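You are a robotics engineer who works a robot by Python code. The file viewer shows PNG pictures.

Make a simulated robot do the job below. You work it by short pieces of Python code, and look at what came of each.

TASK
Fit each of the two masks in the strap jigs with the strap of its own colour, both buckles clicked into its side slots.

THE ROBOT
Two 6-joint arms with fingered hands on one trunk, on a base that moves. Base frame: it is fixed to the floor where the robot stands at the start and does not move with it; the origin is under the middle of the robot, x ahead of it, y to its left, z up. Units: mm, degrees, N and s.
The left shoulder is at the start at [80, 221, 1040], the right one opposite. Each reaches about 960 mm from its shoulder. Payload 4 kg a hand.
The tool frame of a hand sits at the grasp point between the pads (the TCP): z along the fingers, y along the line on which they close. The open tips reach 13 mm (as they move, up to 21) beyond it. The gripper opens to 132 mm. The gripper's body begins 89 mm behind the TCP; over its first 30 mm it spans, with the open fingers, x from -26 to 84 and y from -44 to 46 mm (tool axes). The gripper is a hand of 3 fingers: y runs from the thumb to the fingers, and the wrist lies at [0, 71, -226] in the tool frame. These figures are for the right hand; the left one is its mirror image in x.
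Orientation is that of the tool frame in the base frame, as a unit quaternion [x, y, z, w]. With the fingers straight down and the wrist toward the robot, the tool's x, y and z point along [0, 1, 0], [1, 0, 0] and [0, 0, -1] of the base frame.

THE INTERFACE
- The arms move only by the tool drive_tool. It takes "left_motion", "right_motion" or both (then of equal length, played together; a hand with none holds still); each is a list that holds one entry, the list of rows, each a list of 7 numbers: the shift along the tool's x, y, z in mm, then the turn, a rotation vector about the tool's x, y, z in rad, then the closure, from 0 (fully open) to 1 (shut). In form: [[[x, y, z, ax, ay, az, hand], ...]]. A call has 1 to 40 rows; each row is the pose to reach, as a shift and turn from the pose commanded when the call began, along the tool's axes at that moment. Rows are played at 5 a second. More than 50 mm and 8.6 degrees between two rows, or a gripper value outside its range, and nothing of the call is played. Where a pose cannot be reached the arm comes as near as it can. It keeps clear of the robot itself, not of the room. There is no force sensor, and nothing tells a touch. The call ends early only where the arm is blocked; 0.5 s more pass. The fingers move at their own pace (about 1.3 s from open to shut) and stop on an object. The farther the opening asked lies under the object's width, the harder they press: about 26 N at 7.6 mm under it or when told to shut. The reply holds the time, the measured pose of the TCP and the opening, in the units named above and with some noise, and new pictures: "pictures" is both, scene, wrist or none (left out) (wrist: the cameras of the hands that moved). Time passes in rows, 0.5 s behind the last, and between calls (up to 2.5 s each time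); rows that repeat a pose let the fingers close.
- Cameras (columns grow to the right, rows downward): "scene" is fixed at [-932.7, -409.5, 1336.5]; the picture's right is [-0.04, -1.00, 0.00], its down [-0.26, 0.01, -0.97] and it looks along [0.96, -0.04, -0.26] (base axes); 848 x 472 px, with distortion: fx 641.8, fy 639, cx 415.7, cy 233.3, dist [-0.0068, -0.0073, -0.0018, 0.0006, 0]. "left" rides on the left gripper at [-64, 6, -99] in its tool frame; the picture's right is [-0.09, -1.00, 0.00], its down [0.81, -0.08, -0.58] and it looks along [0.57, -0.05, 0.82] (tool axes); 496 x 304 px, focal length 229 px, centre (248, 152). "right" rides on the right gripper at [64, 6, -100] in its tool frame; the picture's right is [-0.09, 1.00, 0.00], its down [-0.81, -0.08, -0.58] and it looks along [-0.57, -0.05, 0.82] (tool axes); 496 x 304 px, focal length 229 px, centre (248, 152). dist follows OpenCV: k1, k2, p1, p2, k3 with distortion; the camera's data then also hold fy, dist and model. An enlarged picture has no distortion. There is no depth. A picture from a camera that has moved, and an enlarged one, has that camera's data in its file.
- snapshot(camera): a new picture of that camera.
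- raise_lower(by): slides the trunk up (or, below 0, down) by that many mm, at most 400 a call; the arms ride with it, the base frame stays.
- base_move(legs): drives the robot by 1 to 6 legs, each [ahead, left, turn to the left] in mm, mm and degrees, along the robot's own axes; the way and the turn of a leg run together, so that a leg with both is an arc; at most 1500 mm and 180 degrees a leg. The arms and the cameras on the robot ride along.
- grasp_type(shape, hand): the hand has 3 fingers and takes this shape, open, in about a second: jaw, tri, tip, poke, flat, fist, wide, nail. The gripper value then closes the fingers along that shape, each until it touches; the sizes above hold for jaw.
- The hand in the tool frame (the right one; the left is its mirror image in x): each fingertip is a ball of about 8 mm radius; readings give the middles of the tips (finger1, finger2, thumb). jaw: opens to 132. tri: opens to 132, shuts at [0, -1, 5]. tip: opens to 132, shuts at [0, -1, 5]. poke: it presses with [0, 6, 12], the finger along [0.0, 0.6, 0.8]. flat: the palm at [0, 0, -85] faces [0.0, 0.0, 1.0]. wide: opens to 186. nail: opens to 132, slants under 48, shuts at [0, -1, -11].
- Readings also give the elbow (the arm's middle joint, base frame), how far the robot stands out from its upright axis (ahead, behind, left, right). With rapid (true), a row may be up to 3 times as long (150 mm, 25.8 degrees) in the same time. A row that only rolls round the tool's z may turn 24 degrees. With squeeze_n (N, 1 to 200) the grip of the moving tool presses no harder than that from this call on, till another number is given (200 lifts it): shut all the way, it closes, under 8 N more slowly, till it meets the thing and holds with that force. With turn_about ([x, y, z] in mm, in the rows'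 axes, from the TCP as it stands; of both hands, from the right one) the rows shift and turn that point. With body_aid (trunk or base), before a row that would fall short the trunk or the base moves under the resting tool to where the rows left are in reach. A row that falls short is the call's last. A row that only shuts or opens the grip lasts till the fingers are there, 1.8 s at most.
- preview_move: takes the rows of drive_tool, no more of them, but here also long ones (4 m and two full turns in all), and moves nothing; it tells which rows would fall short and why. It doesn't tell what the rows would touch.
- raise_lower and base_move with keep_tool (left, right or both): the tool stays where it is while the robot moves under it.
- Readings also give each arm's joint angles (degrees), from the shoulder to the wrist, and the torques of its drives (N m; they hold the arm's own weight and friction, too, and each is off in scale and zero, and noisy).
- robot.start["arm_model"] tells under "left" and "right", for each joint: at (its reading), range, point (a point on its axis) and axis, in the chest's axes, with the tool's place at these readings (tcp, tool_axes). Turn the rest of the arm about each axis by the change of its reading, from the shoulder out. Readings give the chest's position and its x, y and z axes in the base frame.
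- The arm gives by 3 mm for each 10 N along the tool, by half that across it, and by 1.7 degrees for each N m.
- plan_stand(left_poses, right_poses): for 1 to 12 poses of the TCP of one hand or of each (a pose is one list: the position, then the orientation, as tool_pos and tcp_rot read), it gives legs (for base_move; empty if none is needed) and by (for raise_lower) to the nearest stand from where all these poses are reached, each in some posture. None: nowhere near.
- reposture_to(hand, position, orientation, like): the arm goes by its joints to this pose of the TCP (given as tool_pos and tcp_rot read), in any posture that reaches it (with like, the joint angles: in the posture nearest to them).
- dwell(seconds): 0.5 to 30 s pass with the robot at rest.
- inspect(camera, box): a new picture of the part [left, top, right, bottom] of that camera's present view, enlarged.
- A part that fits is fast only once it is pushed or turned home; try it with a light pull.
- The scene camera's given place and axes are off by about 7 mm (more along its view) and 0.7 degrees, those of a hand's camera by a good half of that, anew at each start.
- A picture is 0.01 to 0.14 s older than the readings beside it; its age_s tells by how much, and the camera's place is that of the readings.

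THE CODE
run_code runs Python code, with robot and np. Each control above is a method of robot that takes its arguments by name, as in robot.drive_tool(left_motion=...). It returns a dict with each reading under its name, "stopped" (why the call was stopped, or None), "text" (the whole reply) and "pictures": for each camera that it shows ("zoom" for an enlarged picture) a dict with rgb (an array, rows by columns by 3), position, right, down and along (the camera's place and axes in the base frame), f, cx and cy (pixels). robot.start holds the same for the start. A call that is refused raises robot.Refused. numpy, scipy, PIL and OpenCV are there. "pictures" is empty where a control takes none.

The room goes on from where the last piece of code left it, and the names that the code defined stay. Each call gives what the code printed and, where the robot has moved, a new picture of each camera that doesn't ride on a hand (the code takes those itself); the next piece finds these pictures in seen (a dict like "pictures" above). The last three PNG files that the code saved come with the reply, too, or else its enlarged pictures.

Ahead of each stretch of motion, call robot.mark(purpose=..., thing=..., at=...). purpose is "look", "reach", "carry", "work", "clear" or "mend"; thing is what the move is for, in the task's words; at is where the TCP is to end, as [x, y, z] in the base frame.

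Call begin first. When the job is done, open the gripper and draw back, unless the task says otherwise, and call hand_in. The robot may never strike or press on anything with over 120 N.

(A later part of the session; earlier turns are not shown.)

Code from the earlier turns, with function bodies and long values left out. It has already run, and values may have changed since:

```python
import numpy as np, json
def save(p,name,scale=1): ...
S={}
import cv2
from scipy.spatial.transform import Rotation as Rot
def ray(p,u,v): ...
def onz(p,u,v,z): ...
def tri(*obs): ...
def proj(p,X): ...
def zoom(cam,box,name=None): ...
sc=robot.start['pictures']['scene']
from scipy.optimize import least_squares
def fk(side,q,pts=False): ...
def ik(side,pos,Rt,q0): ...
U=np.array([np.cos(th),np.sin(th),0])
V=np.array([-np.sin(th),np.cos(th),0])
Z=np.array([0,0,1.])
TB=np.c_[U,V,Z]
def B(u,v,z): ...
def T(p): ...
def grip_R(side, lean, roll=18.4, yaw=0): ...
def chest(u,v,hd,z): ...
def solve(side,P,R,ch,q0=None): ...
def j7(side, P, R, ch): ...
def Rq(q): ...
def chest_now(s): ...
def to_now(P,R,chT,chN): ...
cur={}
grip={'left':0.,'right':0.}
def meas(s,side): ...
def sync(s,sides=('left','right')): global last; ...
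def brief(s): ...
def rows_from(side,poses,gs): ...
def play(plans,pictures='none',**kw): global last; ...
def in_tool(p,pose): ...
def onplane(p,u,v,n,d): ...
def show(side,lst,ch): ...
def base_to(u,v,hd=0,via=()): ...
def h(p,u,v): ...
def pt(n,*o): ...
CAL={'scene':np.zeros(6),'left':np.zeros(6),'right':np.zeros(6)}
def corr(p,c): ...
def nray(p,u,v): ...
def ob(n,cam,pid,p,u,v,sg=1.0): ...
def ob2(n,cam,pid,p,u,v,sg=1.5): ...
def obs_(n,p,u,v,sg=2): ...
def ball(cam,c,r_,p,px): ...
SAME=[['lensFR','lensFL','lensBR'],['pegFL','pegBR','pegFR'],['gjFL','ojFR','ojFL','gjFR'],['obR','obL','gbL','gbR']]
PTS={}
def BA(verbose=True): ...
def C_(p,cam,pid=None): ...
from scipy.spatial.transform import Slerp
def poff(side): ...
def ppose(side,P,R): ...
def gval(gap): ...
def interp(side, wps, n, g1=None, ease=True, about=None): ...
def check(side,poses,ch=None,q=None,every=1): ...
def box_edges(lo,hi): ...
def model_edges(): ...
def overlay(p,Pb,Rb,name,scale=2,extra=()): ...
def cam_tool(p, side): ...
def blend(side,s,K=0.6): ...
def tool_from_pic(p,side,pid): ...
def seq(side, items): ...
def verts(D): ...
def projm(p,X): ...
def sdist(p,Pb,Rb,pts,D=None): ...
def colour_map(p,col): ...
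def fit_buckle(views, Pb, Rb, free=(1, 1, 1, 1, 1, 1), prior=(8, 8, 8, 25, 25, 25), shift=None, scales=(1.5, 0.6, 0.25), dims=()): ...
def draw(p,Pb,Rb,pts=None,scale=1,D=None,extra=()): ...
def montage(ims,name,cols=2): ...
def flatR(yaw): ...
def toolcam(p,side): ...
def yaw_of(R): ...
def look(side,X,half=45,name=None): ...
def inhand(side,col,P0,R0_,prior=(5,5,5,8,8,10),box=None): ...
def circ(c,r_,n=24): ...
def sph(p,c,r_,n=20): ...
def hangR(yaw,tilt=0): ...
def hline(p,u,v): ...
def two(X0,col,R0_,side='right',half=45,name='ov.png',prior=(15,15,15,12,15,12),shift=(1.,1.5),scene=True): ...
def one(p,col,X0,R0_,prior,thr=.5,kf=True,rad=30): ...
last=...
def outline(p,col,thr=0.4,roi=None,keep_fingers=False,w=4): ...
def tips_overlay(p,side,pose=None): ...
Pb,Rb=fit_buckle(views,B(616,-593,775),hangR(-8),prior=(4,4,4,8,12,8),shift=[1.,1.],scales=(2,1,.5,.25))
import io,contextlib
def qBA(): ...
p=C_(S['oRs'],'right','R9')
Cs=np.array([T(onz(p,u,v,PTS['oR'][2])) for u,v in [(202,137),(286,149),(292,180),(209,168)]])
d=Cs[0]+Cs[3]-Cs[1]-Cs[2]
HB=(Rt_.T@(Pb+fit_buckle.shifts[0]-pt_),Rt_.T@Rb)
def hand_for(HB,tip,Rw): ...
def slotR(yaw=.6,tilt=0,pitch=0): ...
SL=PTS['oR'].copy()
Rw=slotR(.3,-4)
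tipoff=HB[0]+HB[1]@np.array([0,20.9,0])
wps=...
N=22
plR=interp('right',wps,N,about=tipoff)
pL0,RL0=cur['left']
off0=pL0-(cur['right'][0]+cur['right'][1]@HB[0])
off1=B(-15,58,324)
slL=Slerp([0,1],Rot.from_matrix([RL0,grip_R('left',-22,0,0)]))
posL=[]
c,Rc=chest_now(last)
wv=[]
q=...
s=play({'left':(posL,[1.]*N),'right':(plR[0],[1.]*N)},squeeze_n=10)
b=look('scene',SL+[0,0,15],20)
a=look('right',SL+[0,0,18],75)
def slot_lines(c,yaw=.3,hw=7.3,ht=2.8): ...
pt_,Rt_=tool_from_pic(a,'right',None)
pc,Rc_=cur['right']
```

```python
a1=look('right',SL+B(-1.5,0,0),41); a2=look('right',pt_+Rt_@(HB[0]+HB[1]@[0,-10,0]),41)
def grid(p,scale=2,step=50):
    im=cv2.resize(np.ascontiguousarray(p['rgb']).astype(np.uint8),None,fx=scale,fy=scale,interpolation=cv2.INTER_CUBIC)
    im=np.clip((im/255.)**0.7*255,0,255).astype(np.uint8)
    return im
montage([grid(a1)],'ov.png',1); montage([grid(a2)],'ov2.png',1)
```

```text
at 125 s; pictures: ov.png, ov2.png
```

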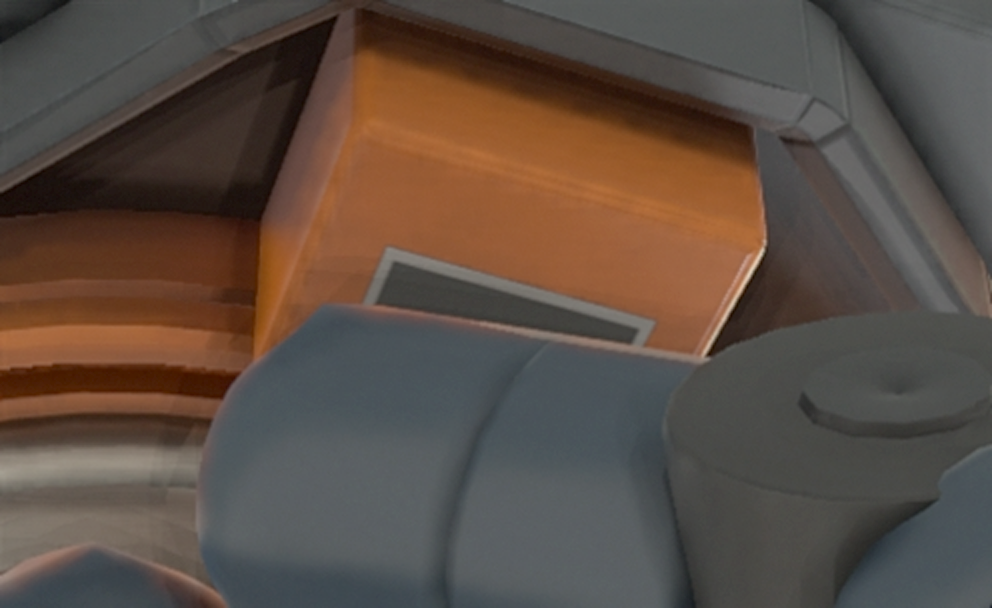

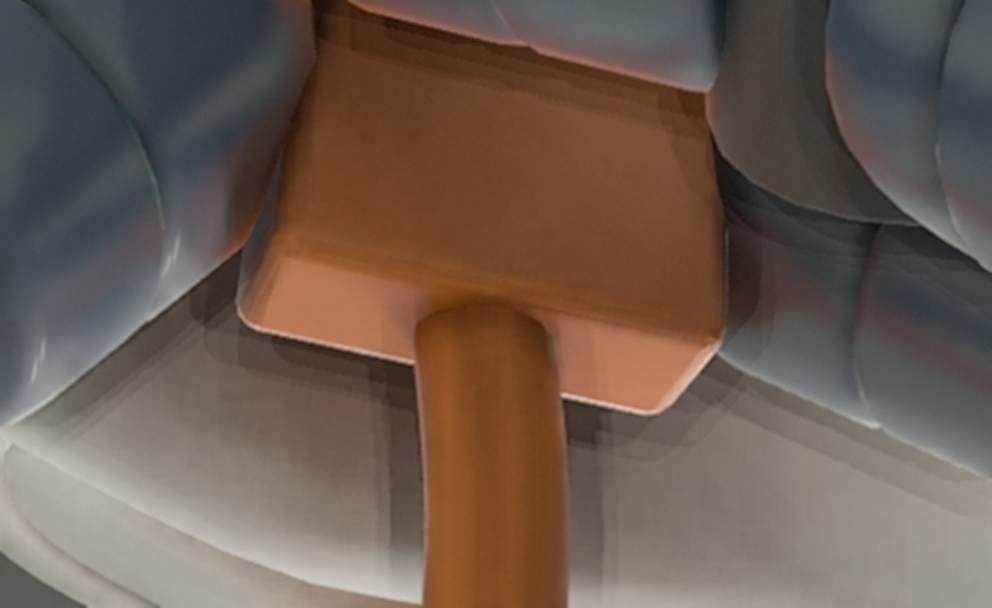

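```python
def near(p,pts,Pb,Rb,tol=1.6):
    k=((Pb-p['position'])@p['along'])/p['f']; return pts[np.abs(sdist(p,Pb,Rb,pts))*k<tol]
def rel_fit(hviews,sviews,Pb,Rb,SL0,corners,yaw=.3,prior=(3,3,3,3,4,3)):
    # hviews: (hand picture, outline pts); sviews: (scene picture, pts); corners: (picture, is_hand, local xy, px)
    d=SL0-corr(sc,CAL['scene'])['position']; d/=np.linalg.norm(d); e1=np.cross(d,Z); e1/=np.linalg.norm(e1); e2=np.cross(d,e1); Rs=flatR(yaw)
    def un(x): return Pb+Rb@x[:3],Rb@Rot.from_rotvec(np.radians(x[3:6])).as_matrix(),SL0+d*x[6]+e1*x[7]+e2*x[8],x[9:12]
    def rs(x):
        P,R,SLx,t=un(x); o=[]
        for p,pts in hviews: o.append(sdist(p,P+t,R,pts)*((P-p['position'])@p['along'])/p['f'])
        for p,pts in sviews: o.append(sdist(p,P,R,pts)*((P-p['position'])@p['along'])/p['f'])
        return o
    def cr(x):
        P,R,SLx,t=un(x); o=[]
        for p,hand,xy,px in corners:
            X=SLx+Rs@np.array([*xy,0])+(t if hand else 0); o.append((projm(p,X[None])[0]-px)*((X-p['position'])@p['along'])/p['f'])
        return np.concatenate(o) if o else np.zeros(0)
    x=np.zeros(12)
    for sc_ in (1.5,.7,.3,.3):
        w=[1/(1+(r_/sc_)**2)*np.sqrt(20/max(len(r_),20))/.15 for r_ in rs(x)]
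        sol=least_squares(lambda x:np.concatenate([a_*b_ for a_,b_ in zip(rs(x),w)]+[cr(x)/.12,x[:6]/prior,x[6:9]/[2,.2,.2],x[9:]/1.3]),x); x=sol.x
    P,R,SLx,t=un(x); tip=P+R@[0,20.9,0]
    print('inl',[f'{(np.abs(r_)<.4).sum()}/{len(r_)}' for r_ in rs(x)],'corner res',cr(x),'t',T(t),'slot',T(SLx))
    print('tip - slot',T(tip-SLx),'yaw',round(yaw_of(R),1),'L',TB.T@R[:,1]*57.3)
    return P,R,SLx,t
pa1,pa2,pb=C_(a1,'right'),C_(a2,'right'),C_(b,'scene')
Pb0,Rb0_=pc+Rc_@HB[0],Rc_@HB[1]
hp=np.array([(240,288),(252,328),(300,340),(350,351),(410,364),(565,400),(605,408),(643,415),(672,403),(700,373),(716,353),(724,320),(723,280),(722,240),(718,190),(708,105)])/2
sp=near(pb,outline(pb,'orange',thr=.3,keep_fingers=True),Pb0,Rb0_)
Pb,Rb,SL,t=rel_fit([(pa2,hp)],[(pb,sp)],Pb0,Rb0_,PTS['oR'],[(pa1,1,(7.3,-2.85),np.array([386,246])/2),(pa1,1,(-7.3,-2.85),np.array([655,323])/2)])
montage([draw(pa2,Pb+t,Rb,hp),draw(pb,Pb,Rb,sp,extra=slot_lines(SL)),draw(pa1,Pb+t,Rb,extra=slot_lines(SL+t))],'ov.png')
```

```text
inl ['15/16', '90/113'] corner res [-0.02  0.04 -0.01  0.  ] t [-0.69  0.46  0.21] slot [ 788.87 -693.11  793.18]
tip - slot [ 1.2  -1.34 10.61] yaw 1.2 L [ -1.93  -4.48 -57.09]
at 125 s; pictures: ov.png
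```

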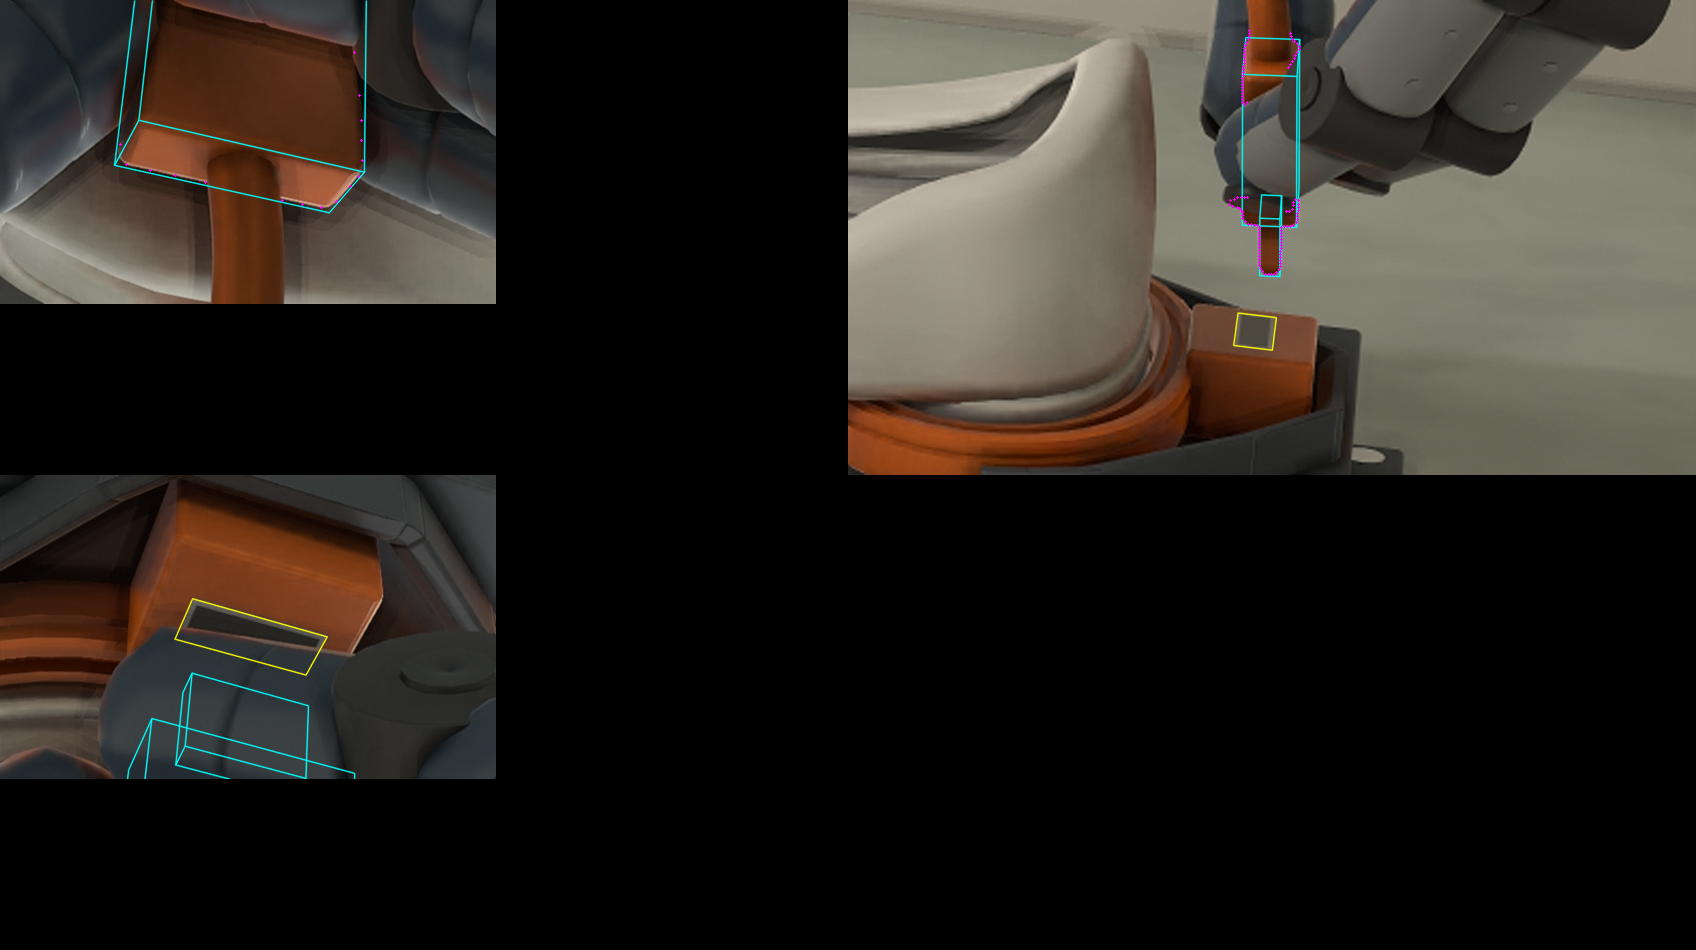

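```python
def both(dlist,gR=None,gL=None,lead='right',follow=True,**kw):
    # relative shifts (table frame) for both hands, no turn
    pl={}
    for sd in ('left','right'):
        p0,R0_=cur[sd]; g=(gL if sd=='left' else gR); g=[grip[sd]]*len(dlist) if g is None else g
        if sd==lead or follow: pl[sd]=([(p0+B(*d),R0_) for d in dlist],g)
    return play(pl,**kw)
robot.mark(purpose='work',thing='orange strap, buckle into the right slot',at=(cur['right'][0]+B(-1.2,1.2,-22)).tolist())
s=both([(-.8,.9,-3),(-1.2,1.2,-6),(-1.2,1.2,-8.5),(-1.2,1.2,-10.5),(-1.2,1.2,-12.5),(-1.2,1.2,-14.5)]); print(s['right_finger_gap'],s['right_fingertips'])
b=look('scene',SL+[0,0,10],20); a=look('right',SL+[0,0,12],75)
montage([a['rgb'],b['rgb']],'ov.png')
```

```text
left err [-1.09 -1.65  0.13] 0.07 deg
right err [-0.16 -0.5   0.7 ] 0.07 deg
10.2 [[12.8, 0.4, 2.1], [-12.2, 14.3, 5.4], [0.2, -15.2, 3.7]]
at 127 s; pictures: scene, ov.png
```

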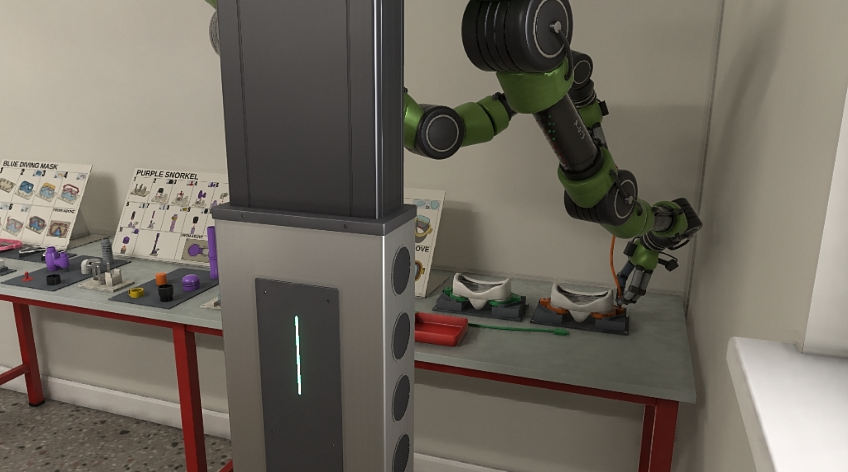

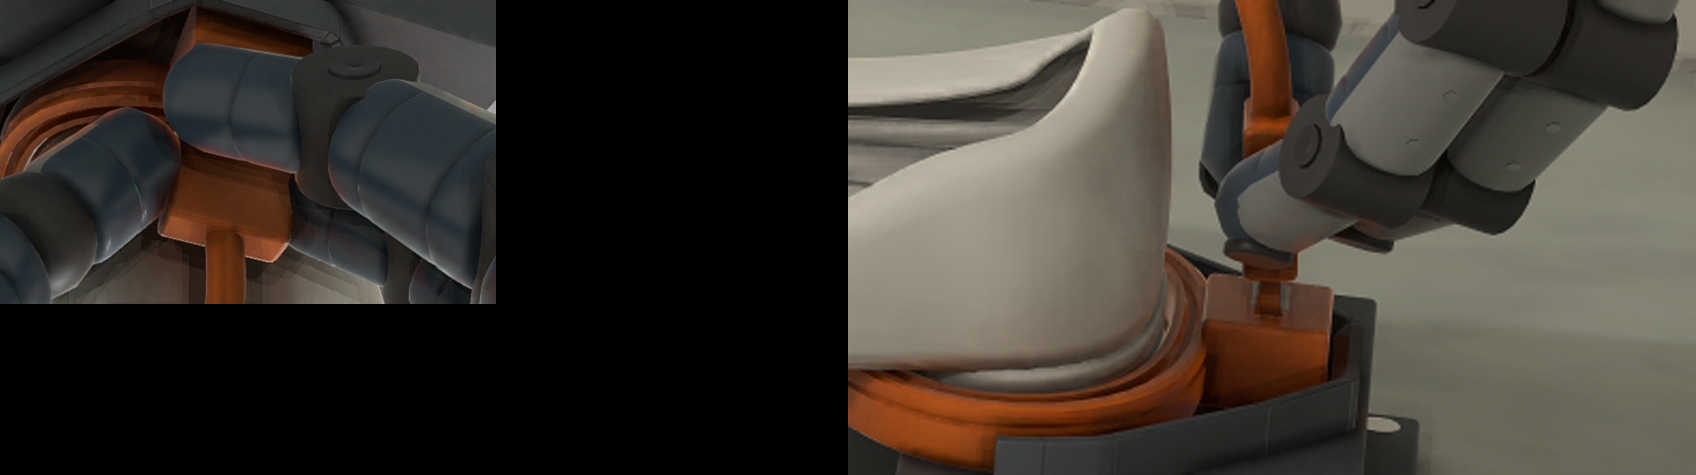

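```python
s=both([(0,0,-2),(0,0,-4),(0,0,-6),(0,0,-8),(0,0,-10),(0,0,-10)]); print(s['right_finger_gap'],s['right_fingertips'],s['right_joint torques'])
b=look('scene',SL+[0,0,10],20); a=look('right',SL+[0,0,12],75)
montage([a['rgb'],b['rgb']],'ov.png')
```

```text
left err [-0.41 -0.1   0.83] 0.07 deg
right err [-0.37 -1.33  3.3 ] 0.28 deg
10.2 [[12.3, -0.1, 2.3], [-12.5, 16.4, 4.6], [-0.1, -12.9, 2.7]] [0.09, 15.47, 0.71, 5.07, 0.11, 1.11, -0.42]
at 129 s; pictures: scene, ov.png
```

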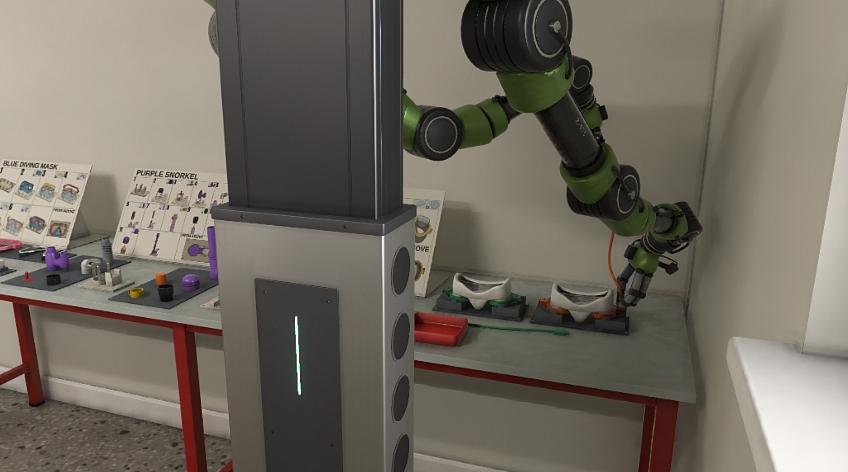

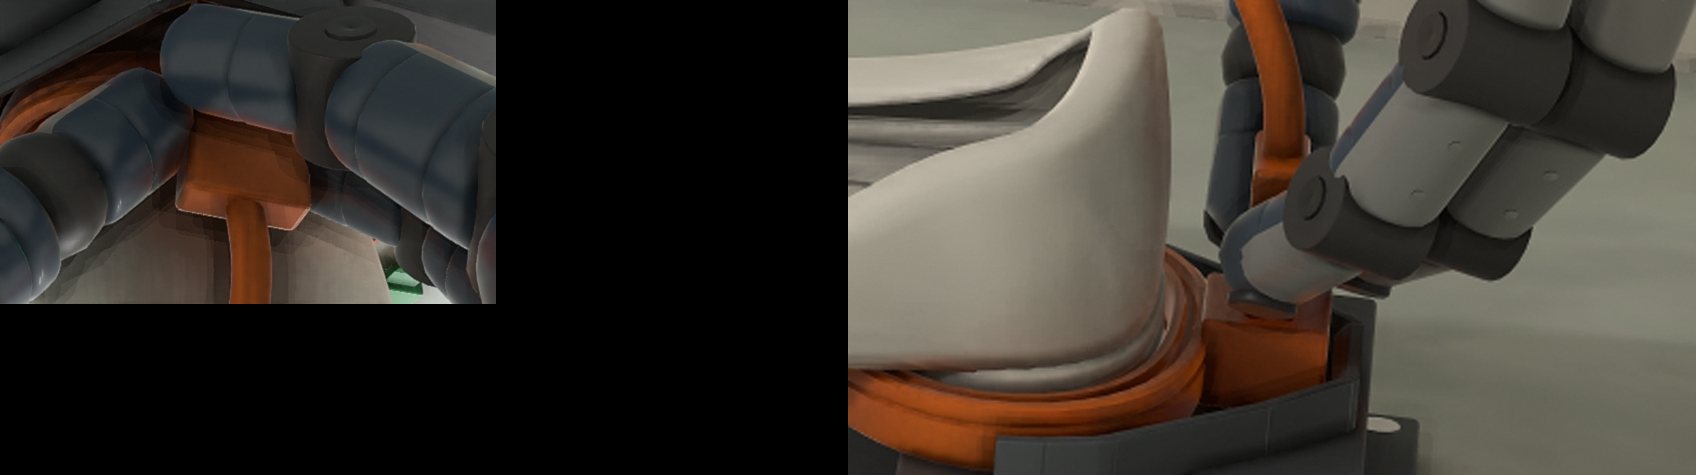

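```python
b=look('scene',SL+[0,0,12],12); pb=C_(b,'scene')
seat=(SL+[0,0,11.9],slotR(.3))
montage([draw(pb,*seat,scale=2)],'ov.png',1); montage([grid(b)],'ov2.png',1)
```

```text
at 129 s; pictures: ov.png, ov2.png
```

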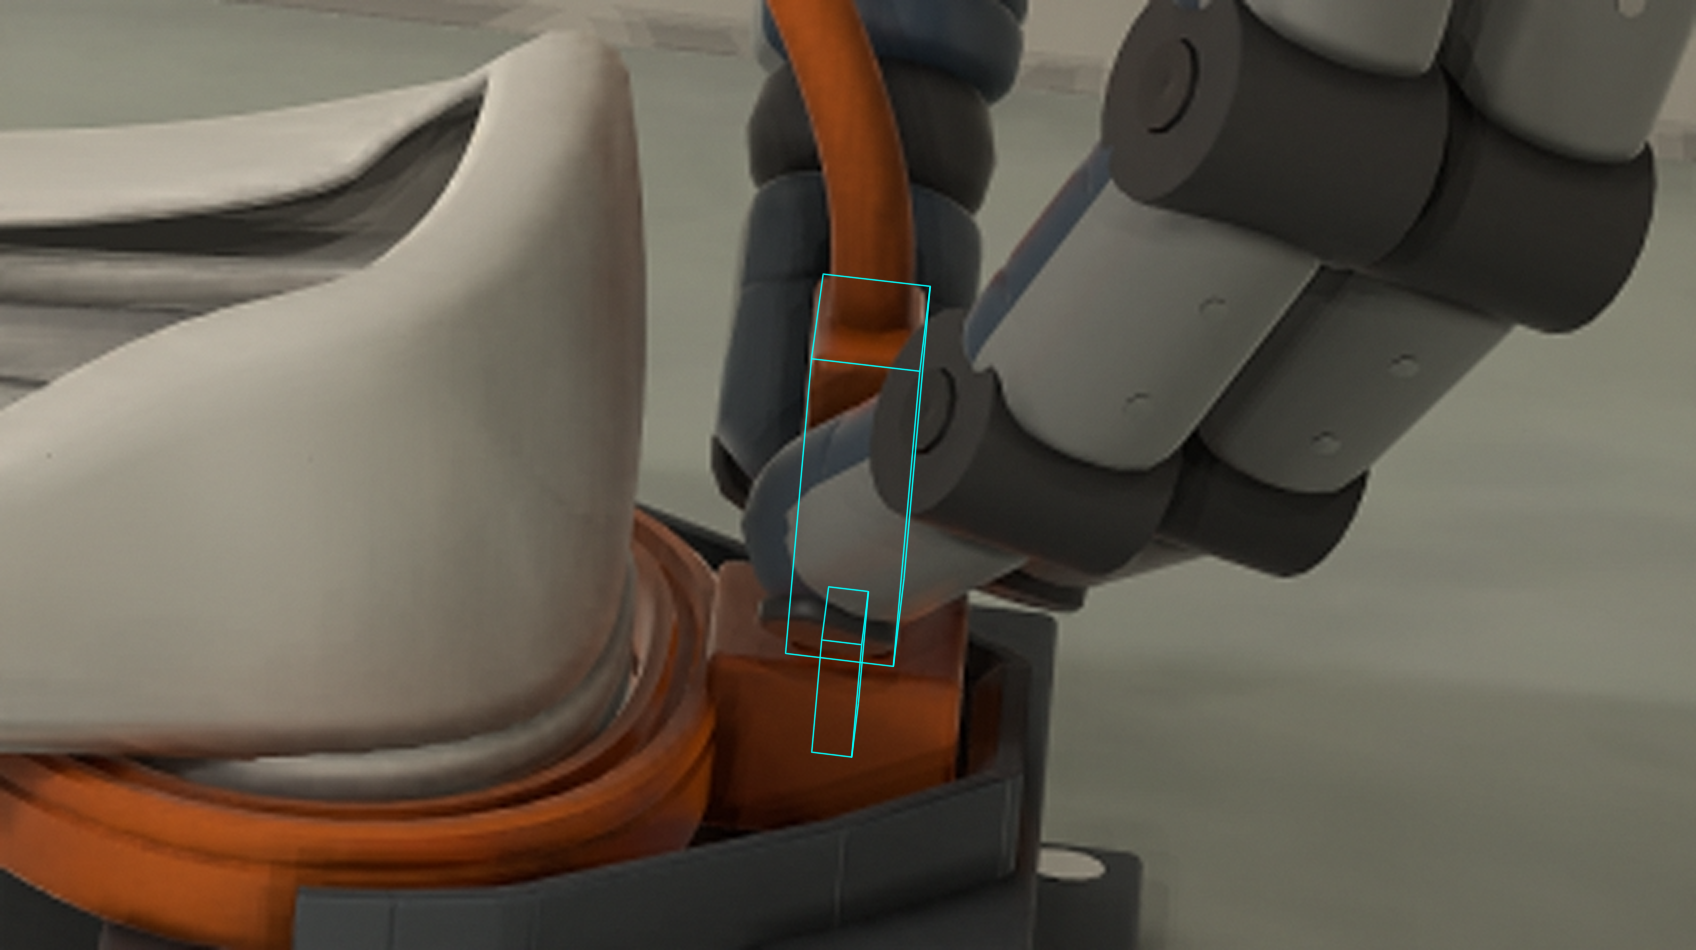

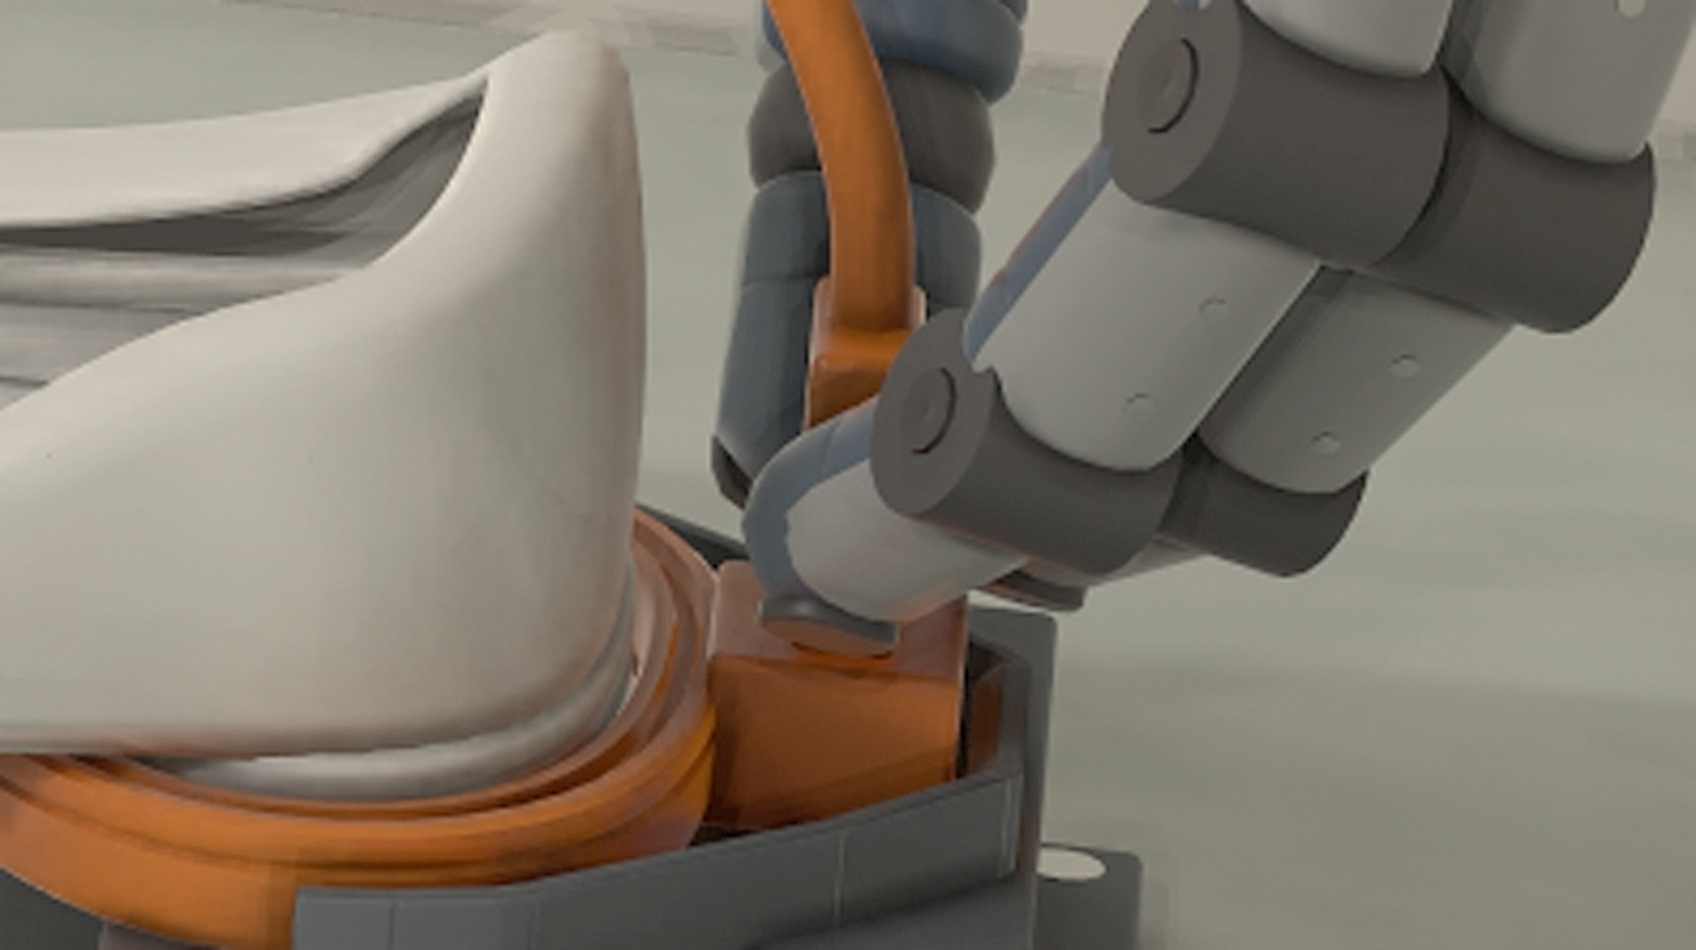

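```python
robot.mark(purpose='work',thing='orange strap, right buckle: light pull',at=(cur['right'][0]+[0,0,7]).tolist())
s=both([(0,-.5,3),(0,-1,5),(0,-1,7),(0,-1,7)],follow=False); print(s['right_finger_gap'],s['right_fingertips'],s['right_joint torques'])
b2=look('scene',SL+[0,0,12],12); 
montage([draw(C_(b2,'scene'),*seat,scale=2)],'ov.png',1)
```

```text
right err [ 0.24 -0.52 -0.  ] 0.23 deg
8.9 [[12.3, -0.1, 2.3], [-12.2, 15.5, 4.4], [-0.8, -15.0, 4.3]] [0.8, 18.52, 0.46, 5.91, 0.47, -0.08, 0.17]
at 130 s; pictures: scene, ov.png
```

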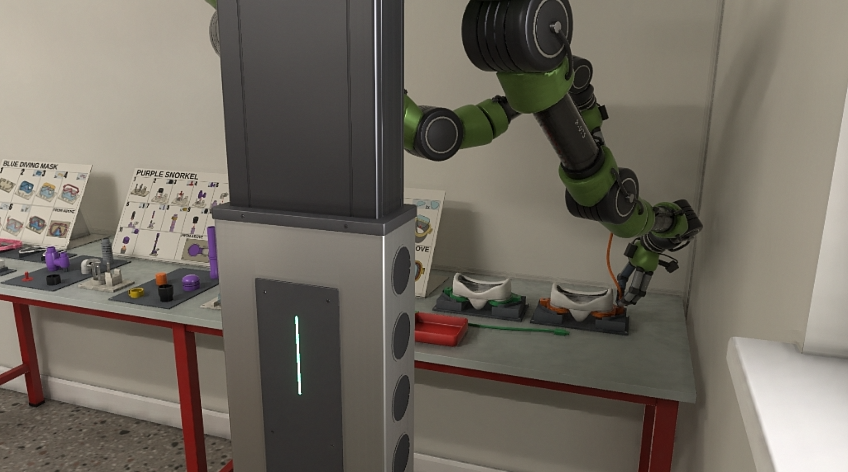

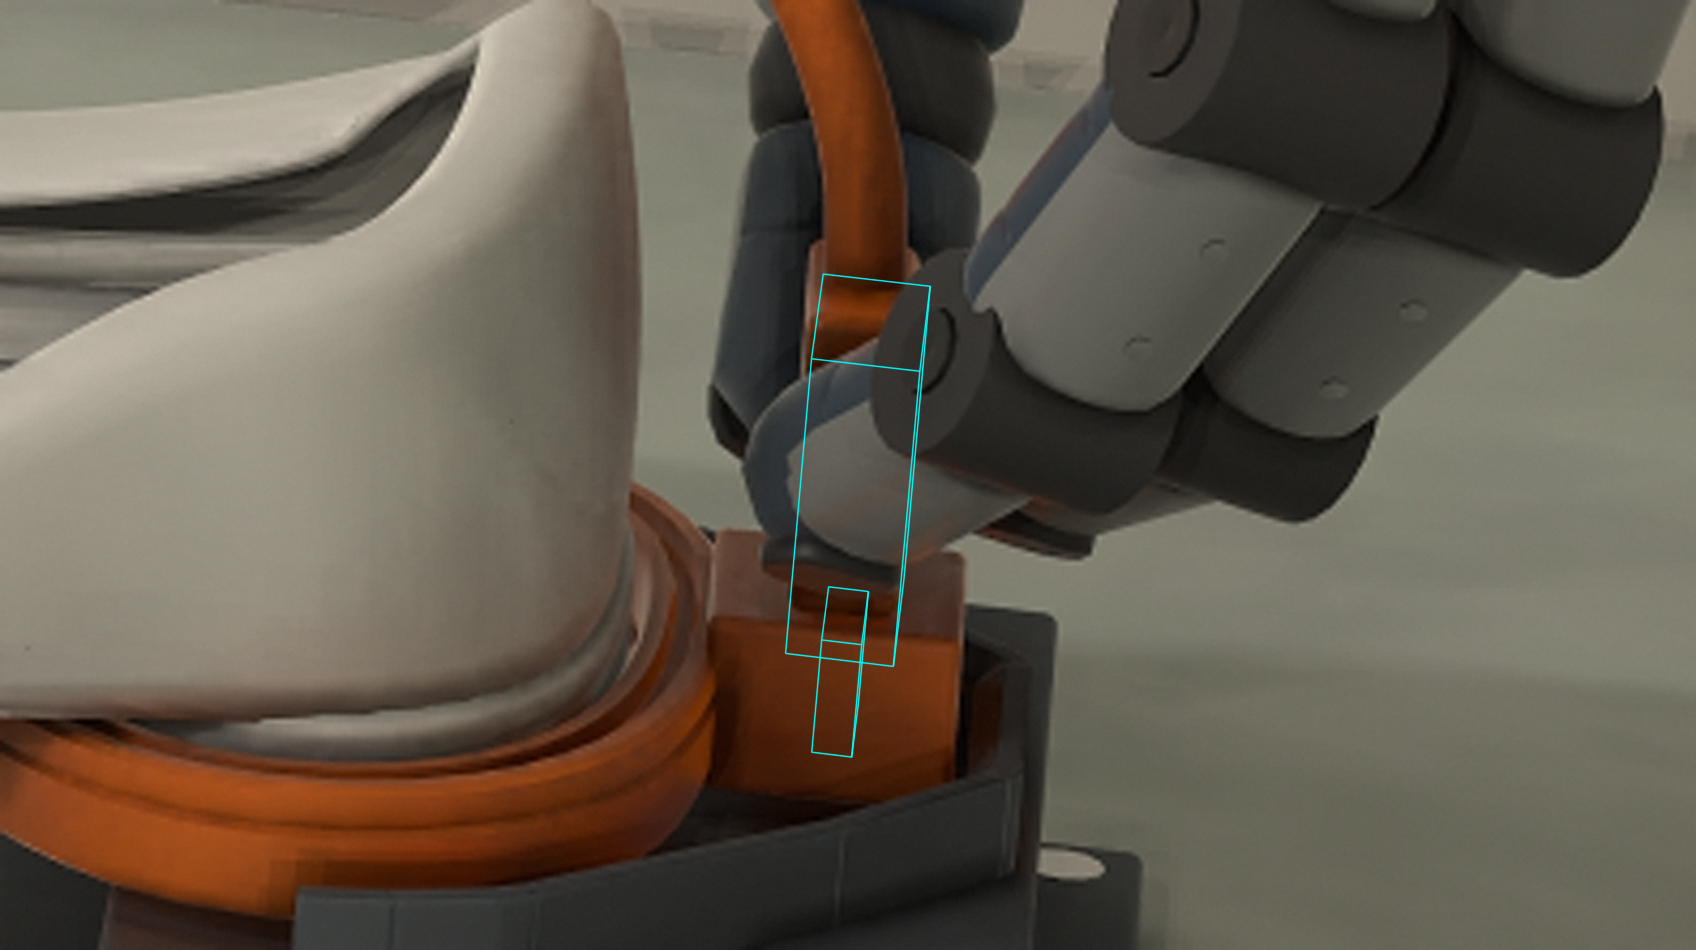

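```python
robot.mark(purpose='work',thing='orange strap, right buckle: press home',at=(cur['right'][0]-[0,0,10]).tolist())
s=both([(0,0,-2.5),(0,0,-5),(0,0,-7.5),(0,0,-9.5),(0,0,-10.5),(0,0,-10.5)],follow=False,squeeze_n=18); print(s['right_finger_gap'],s['right_fingertips'],s['right_joint torques'])
b3=look('scene',SL+[0,0,12],12)
robot.mark(purpose='clear',thing='orange strap, right buckle',at=(cur['right'][0]+B(-10,-8,60)).tolist())
s=both([(0,0,4),(0,0,6.5),(0,0,6.5),(0,0,6.5),(0,0,7)],gR=[1.,1.,gval(30),gval(40),gval(40)],follow=False); print(s['right_finger_gap'],s['right_fingertips'])
b4=look('scene',SL+[0,0,12],12); a=look('right',SL+[0,0,12],60)
montage([draw(C_(b3,'scene'),*seat),draw(C_(b4,'scene'),*seat),a['rgb']],'ov.png')
```

```text
right err [ 1.21 -0.25  6.4 ] 0.32 deg
9.3 [[11.8, -5.3, -0.1], [-11.9, 16.1, 4.8], [-0.3, -12.5, 2.8]] [2.2, 13.49, 0.33, 3.22, -0.56, 1.41, -0.73]
right err [-0.77 -1.24 -0.1 ] 0.16 deg
38.4 [[11.8, 27.6, 6.9], [-11.6, 28.6, 5.2], [0.1, -29.4, 4.0]]
at 134 s; pictures: scene, ov.png
```

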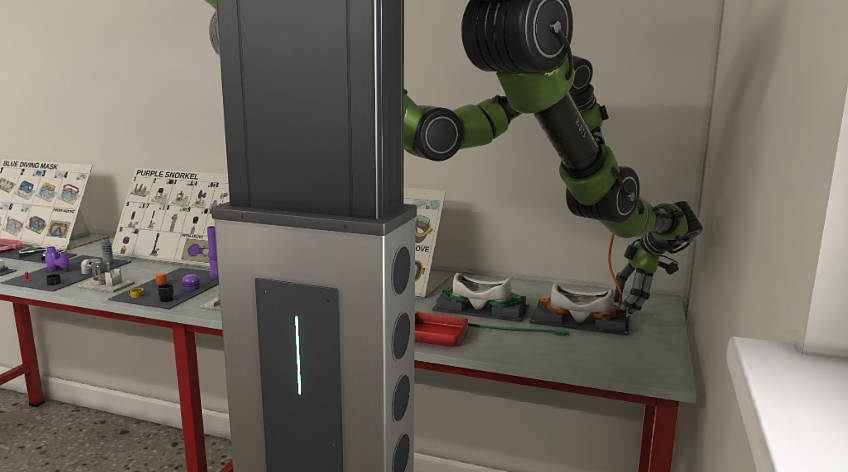

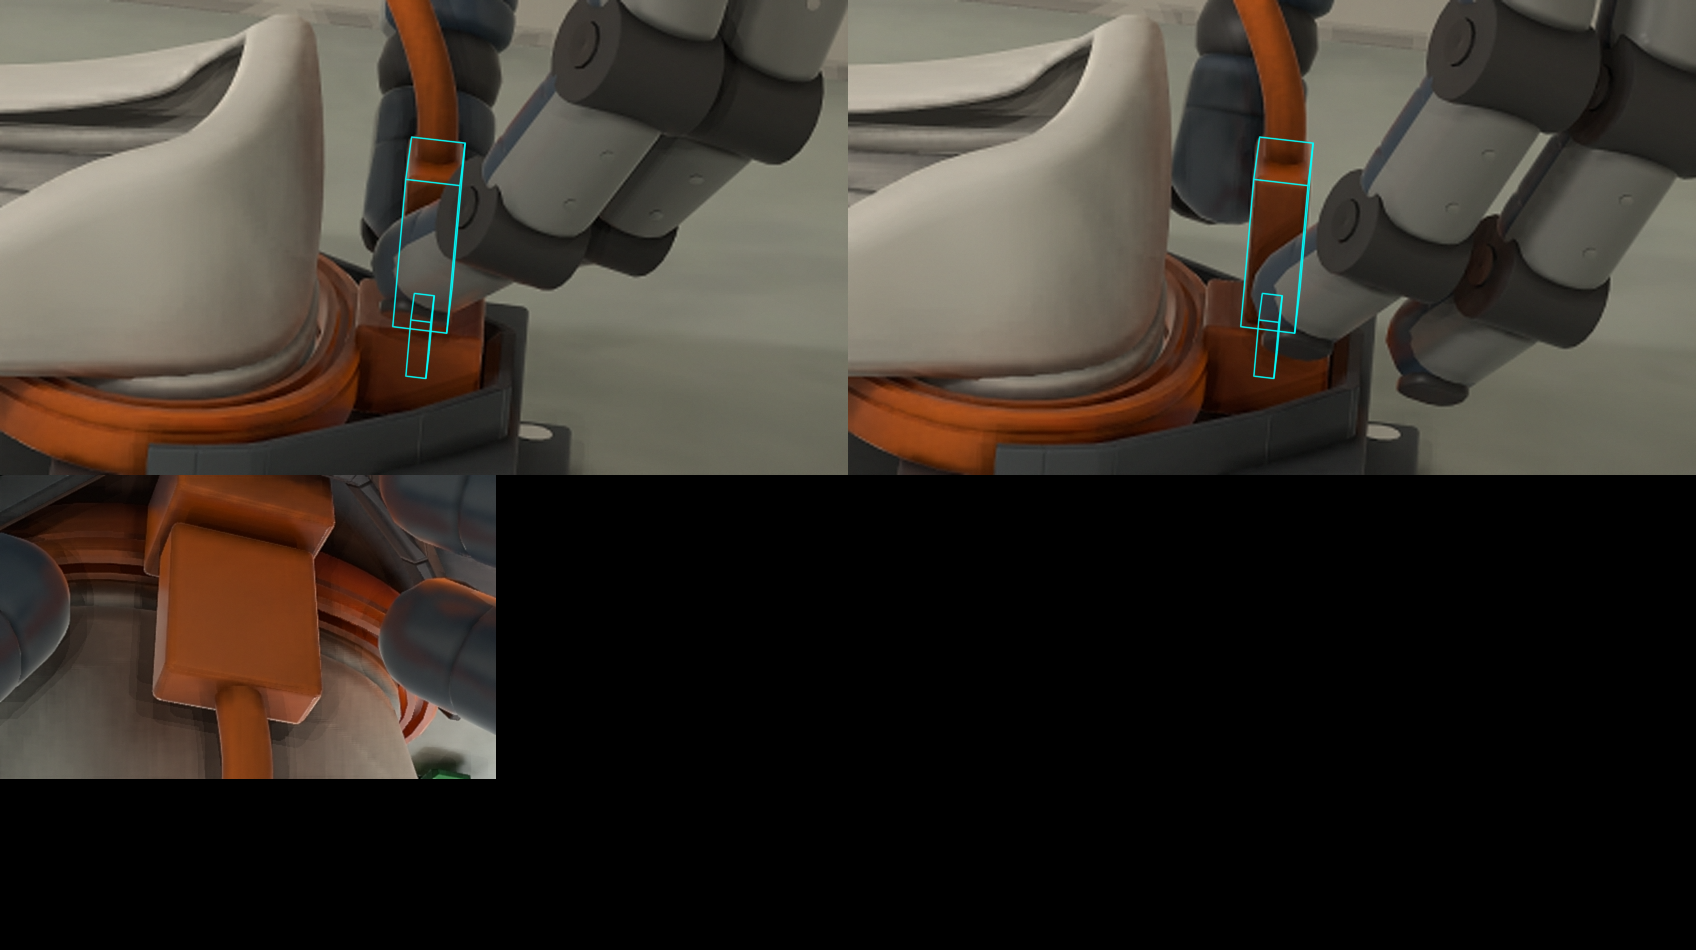

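```python
blend('right',last,.5); blend('left',last,.6)
N=16
plL=interp('left',[(B(786,-560,1108),grip_R('left',-34,0,2)),(B(788,-507,1068),grip_R('left',-45,0,4))],N,about=[0,0,0])
r0=T(cur['right'][0])
plR=interp('right',[(B(r0[0],r0[1]+1,850),cur['right'][1]),(B(792,-672,915),grip_R('right',-30,8,2)),(B(789,-640,975),grip_R('right',-42,0,0))],N,gval(60),about=[0,0,0])
qL=check('left',plL[0]); qR=check('right',plR[0])
c,Rc=chest_now(last); q=np.array(last['right_joint angles']); wv=[]
for p_,R_ in plR[0]:
    q,e=ik('right',Rc.T@(p_-c),Rc.T@R_,q); wv.append(T(c+Rc@fk('right',q,True)[2][5])[1])
print(np.round(wv))
check('left',[(B(788,-578,872),grip_R('left',-45,0,4)),ppose('left',B(788,-578,872),grip_R('left',-28,20,0)),ppose('left',B(788,-516,808),grip_R('left',-28,20,0))],q=qL)
check('right',[(B(789,-595,985),grip_R('right',-45,0,0)),(B(789,-610,998),grip_R('right',-30,0,0)),(B(789,-570,940),grip_R('right',-30,0,0))],q=qR)
```

```text
left q min [ -44.   31.   60.  -14.  -73. -130.    0.] max [ -29.   56.   88.    6.  -62. -129.    0.] end [ -29.   31.   88.    6.  -62. -129.    0.]
right q min [ 27.  29.  40.  45. -81. 121.   0.] max [ 28.  39.  77.  50. -70. 171.   0.] end [ 28.  29.  77.  50. -81. 171.   0.]
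[-800. -800. -800. -800. -801. -803. -803. -801. -798. -796. -796. -795.
 -794. -793. -792. -791.]
left q min [ -36.   35.   42.    1.  -29. -172.    0.] max [ -31.   40.   48.   20.  -24. -124.    5.] end [ -31.   35.   42.   20.  -24. -172.    5.]
right q min [ 18.  22.  78.  37. -83. 172.  10.] max [ 25.  27.  87.  53. -75. 172.  17.] end [ 18.  22.  85.  37. -75. 172.  10.]
at 134 s; pictures: none, as the robot has not moved
```

```python
c,Rc=chest_now(last)
for zc in [1397,1340,1290,1240]:
    ch=(c*[1,1,0]+[0,0,zc],Rc)
    f=lambda sd,P,R:(lambda q,e:(q[[3,4,5,6]].round().astype(int).tolist(),round(e)))(*j7(sd,P,R,ch))
    print(zc,'L',[f('left',B(788,-507,1068),grip_R('left',-45,0,4)),f('left',B(788,-578,872),grip_R('left',-26,20,0)),f('left',B(788,-510,808),grip_R('left',-26,20,0))])
    for roll,yaw in [(0,0),(15,0),(0,15),(12,10)]:
        print('   R',roll,yaw,[f('right',B(789,-595,985),grip_R('right',-35,roll,yaw)),f('right',B(789,-610,998),grip_R('right',-25,roll,yaw)),f('right',B(789,-580,950),grip_R('right',-25,roll,yaw))])
```

```text
1397 L [([88, 6, -62, 231], 0), ([41, 7, -30, 202], 0), ([41, 19, -24, 188], 0)]
   R 0 0 [([87, 41, -81, 176], 0), ([92, 32, -84, 176], 0), ([89, 31, -77, 175], 0)]
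   R 15 0 [([84, 51, -82, 161], 0), ([89, 42, -85, 161], 0), ([87, 41, -78, 159], 0)]
   R 0 15 [([77, 47, -88, 164], 0), ([84, 39, -89, 163], 0), ([82, 38, -83, 161], 0)]
   R 12 10 [([77, 53, -87, 156], 0), ([84, 45, -89, 155], 0), ([82, 44, -83, 153], 0)]
1340 L [([92, 6, -70, 232], 0), ([54, 5, -41, 204], 0), ([56, 13, -36, 194], 0)]
   R 0 0 [([92, 40, -87, 182], 0), ([96, 32, -90, 180], 0), ([95, 30, -84, 179], 0)]
   R 15 0 [([89, 51, -87, 167], 0), ([94, 42, -91, 166], 0), ([92, 40, -85, 164], 0)]
   R 0 15 [([82, 48, -93, 169], 0), ([89, 40, -95, 167], 0), ([87, 38, -89, 166], 0)]
   R 12 10 [([83, 53, -92, 162], 0), ([89, 45, -95, 161], 0), ([88, 44, -89, 159], 0)]
1290 L [([94, 6, -76, 232], 0), ([62, 5, -49, 205], 0), ([66, 11, -45, 197], 0)]
   R 0 0 [([95, 40, -92, 186], 0), ([98, 32, -96, 183], 0), ([98, 30, -90, 183], 0)]
   R 15 0 [([93, 51, -92, 172], 0), ([96, 42, -96, 171], 0), ([96, 40, -90, 169], 0)]
   R 0 15 [([86, 48, -98, 174], 0), ([91, 40, -100, 172], 0), ([91, 38, -95, 170], 0)]
   R 12 10 [([87, 54, -96, 168], 0), ([91, 46, -99, 166], 0), ([91, 44, -94, 164], 0)]
1240 L [([94, 6, -81, 233], 0), ([68, 4, -56, 206], 0), ([73, 10, -53, 199], 0)]
   R 0 0 [([97, 41, -97, 190], 0), ([100, 32, -101, 187], 0), ([101, 30, -96, 186], 0)]
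   R 15 0 [([95, 51, -96, 177], 0), ([98, 43, -100, 175], 0), ([99, 40, -95, 173], 0)]
   R 0 15 [([88, 49, -102, 179], 0), ([92, 41, -105, 176], 0), ([94, 39, -100, 174], 0)]
   R 12 10 [([89, 54, -100, 173], 0), ([93, 47, -103, 170], 0), ([94, 44, -99, 168], 0)]
at 134 s; pictures: none, as the robot has not moved
```

```python
plR=interp('right',[(B(r0[0],r0[1]+1,850),cur['right'][1]),(B(792,-675,915),grip_R('right',-27,16,4)),(B(789,-645,985),grip_R('right',-35,14,3))],N,gval(60),about=[0,0,0])
qR=check('right',plR[0]); q=np.array(last['right_joint angles']); wv=[]
for p_,R_ in plR[0]:
    q,e=ik('right',Rc.T@(p_-c),Rc.T@R_,q); wv.append(T(c+Rc@fk('right',q,True)[2][5])[1])
print(min(wv))
robot.mark(purpose='reach',thing='orange strap: hook its cord so the second buckle can be regripped',at=plR[0][-1][0].tolist())
s=play({'left':plL,'right':plR},squeeze_n=12); brief(s)
s=robot.raise_lower(by=-50,keep_tool='both'); sync(s); brief(s)
S['c1']=zoom('scene',[500,150,700,340],'c1.png')
Rn=robot.snapshot(camera='right')['pictures']['right']; Ln=robot.snapshot(camera='left')['pictures']['left']
montage([grid(Rn),grid(Ln)],'ov.png')
```

```text
right q min [ 27.  31.  40.  45. -86. 121.   0.] max [ 28.  39.  76.  54. -70. 155.   0.] end [ 28.  31.  76.  54. -86. 155.   0.]
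-802.8368273478393
left err [1.39 0.01 0.  ] 0.23 deg
right err [-0.56  0.58  1.1 ] 0.2 deg
left uvz [ 789.39 -506.99 1068.  ] gap 16.3 q [-29.0, 31.0, 0.0, 88.2, 6.7, -62.1, -129.6] tips [[-12.1, 14.4, 4.0], [12.1, 13.4, 5.4], [0.7, -16.5, 3.9]]
right uvz [ 788.44 -644.42  986.1 ] gap 59.2 q [27.6, 30.7, 0.0, 77.3, 53.9, -86.1, 155.5] tips [[11.8, 38.5, 6.0], [-11.7, 37.5, 4.2], [0.0, -38.9, 3.7]]
t 137.6 stopped None base [31.5, -340.1, -21.6] chest [32.4, -342.0, 1397.6]
left uvz [ 789.18 -506.74 1067.7 ] gap 16.3 q [-29.0, 34.2, 0.0, 91.5, 6.3, -68.6, -128.7] tips [[-12.1, 14.4, 4.0], [12.1, 13.4, 5.4], [0.7, -16.5, 3.9]]
right uvz [ 788.87 -644.68  987.6 ] gap 59.3 q [27.6, 32.9, 0.0, 82.3, 53.7, -90.3, 161.2] tips [[11.8, 38.5, 6.0], [-11.7, 37.5, 4.2], [0.0, -38.9, 3.7]]
t 139.0 stopped None base [31.5, -340.1, -21.6] chest [32.4, -342.8, 1348.9]
at 139 s; pictures: scene, c1.png, ov.png
```

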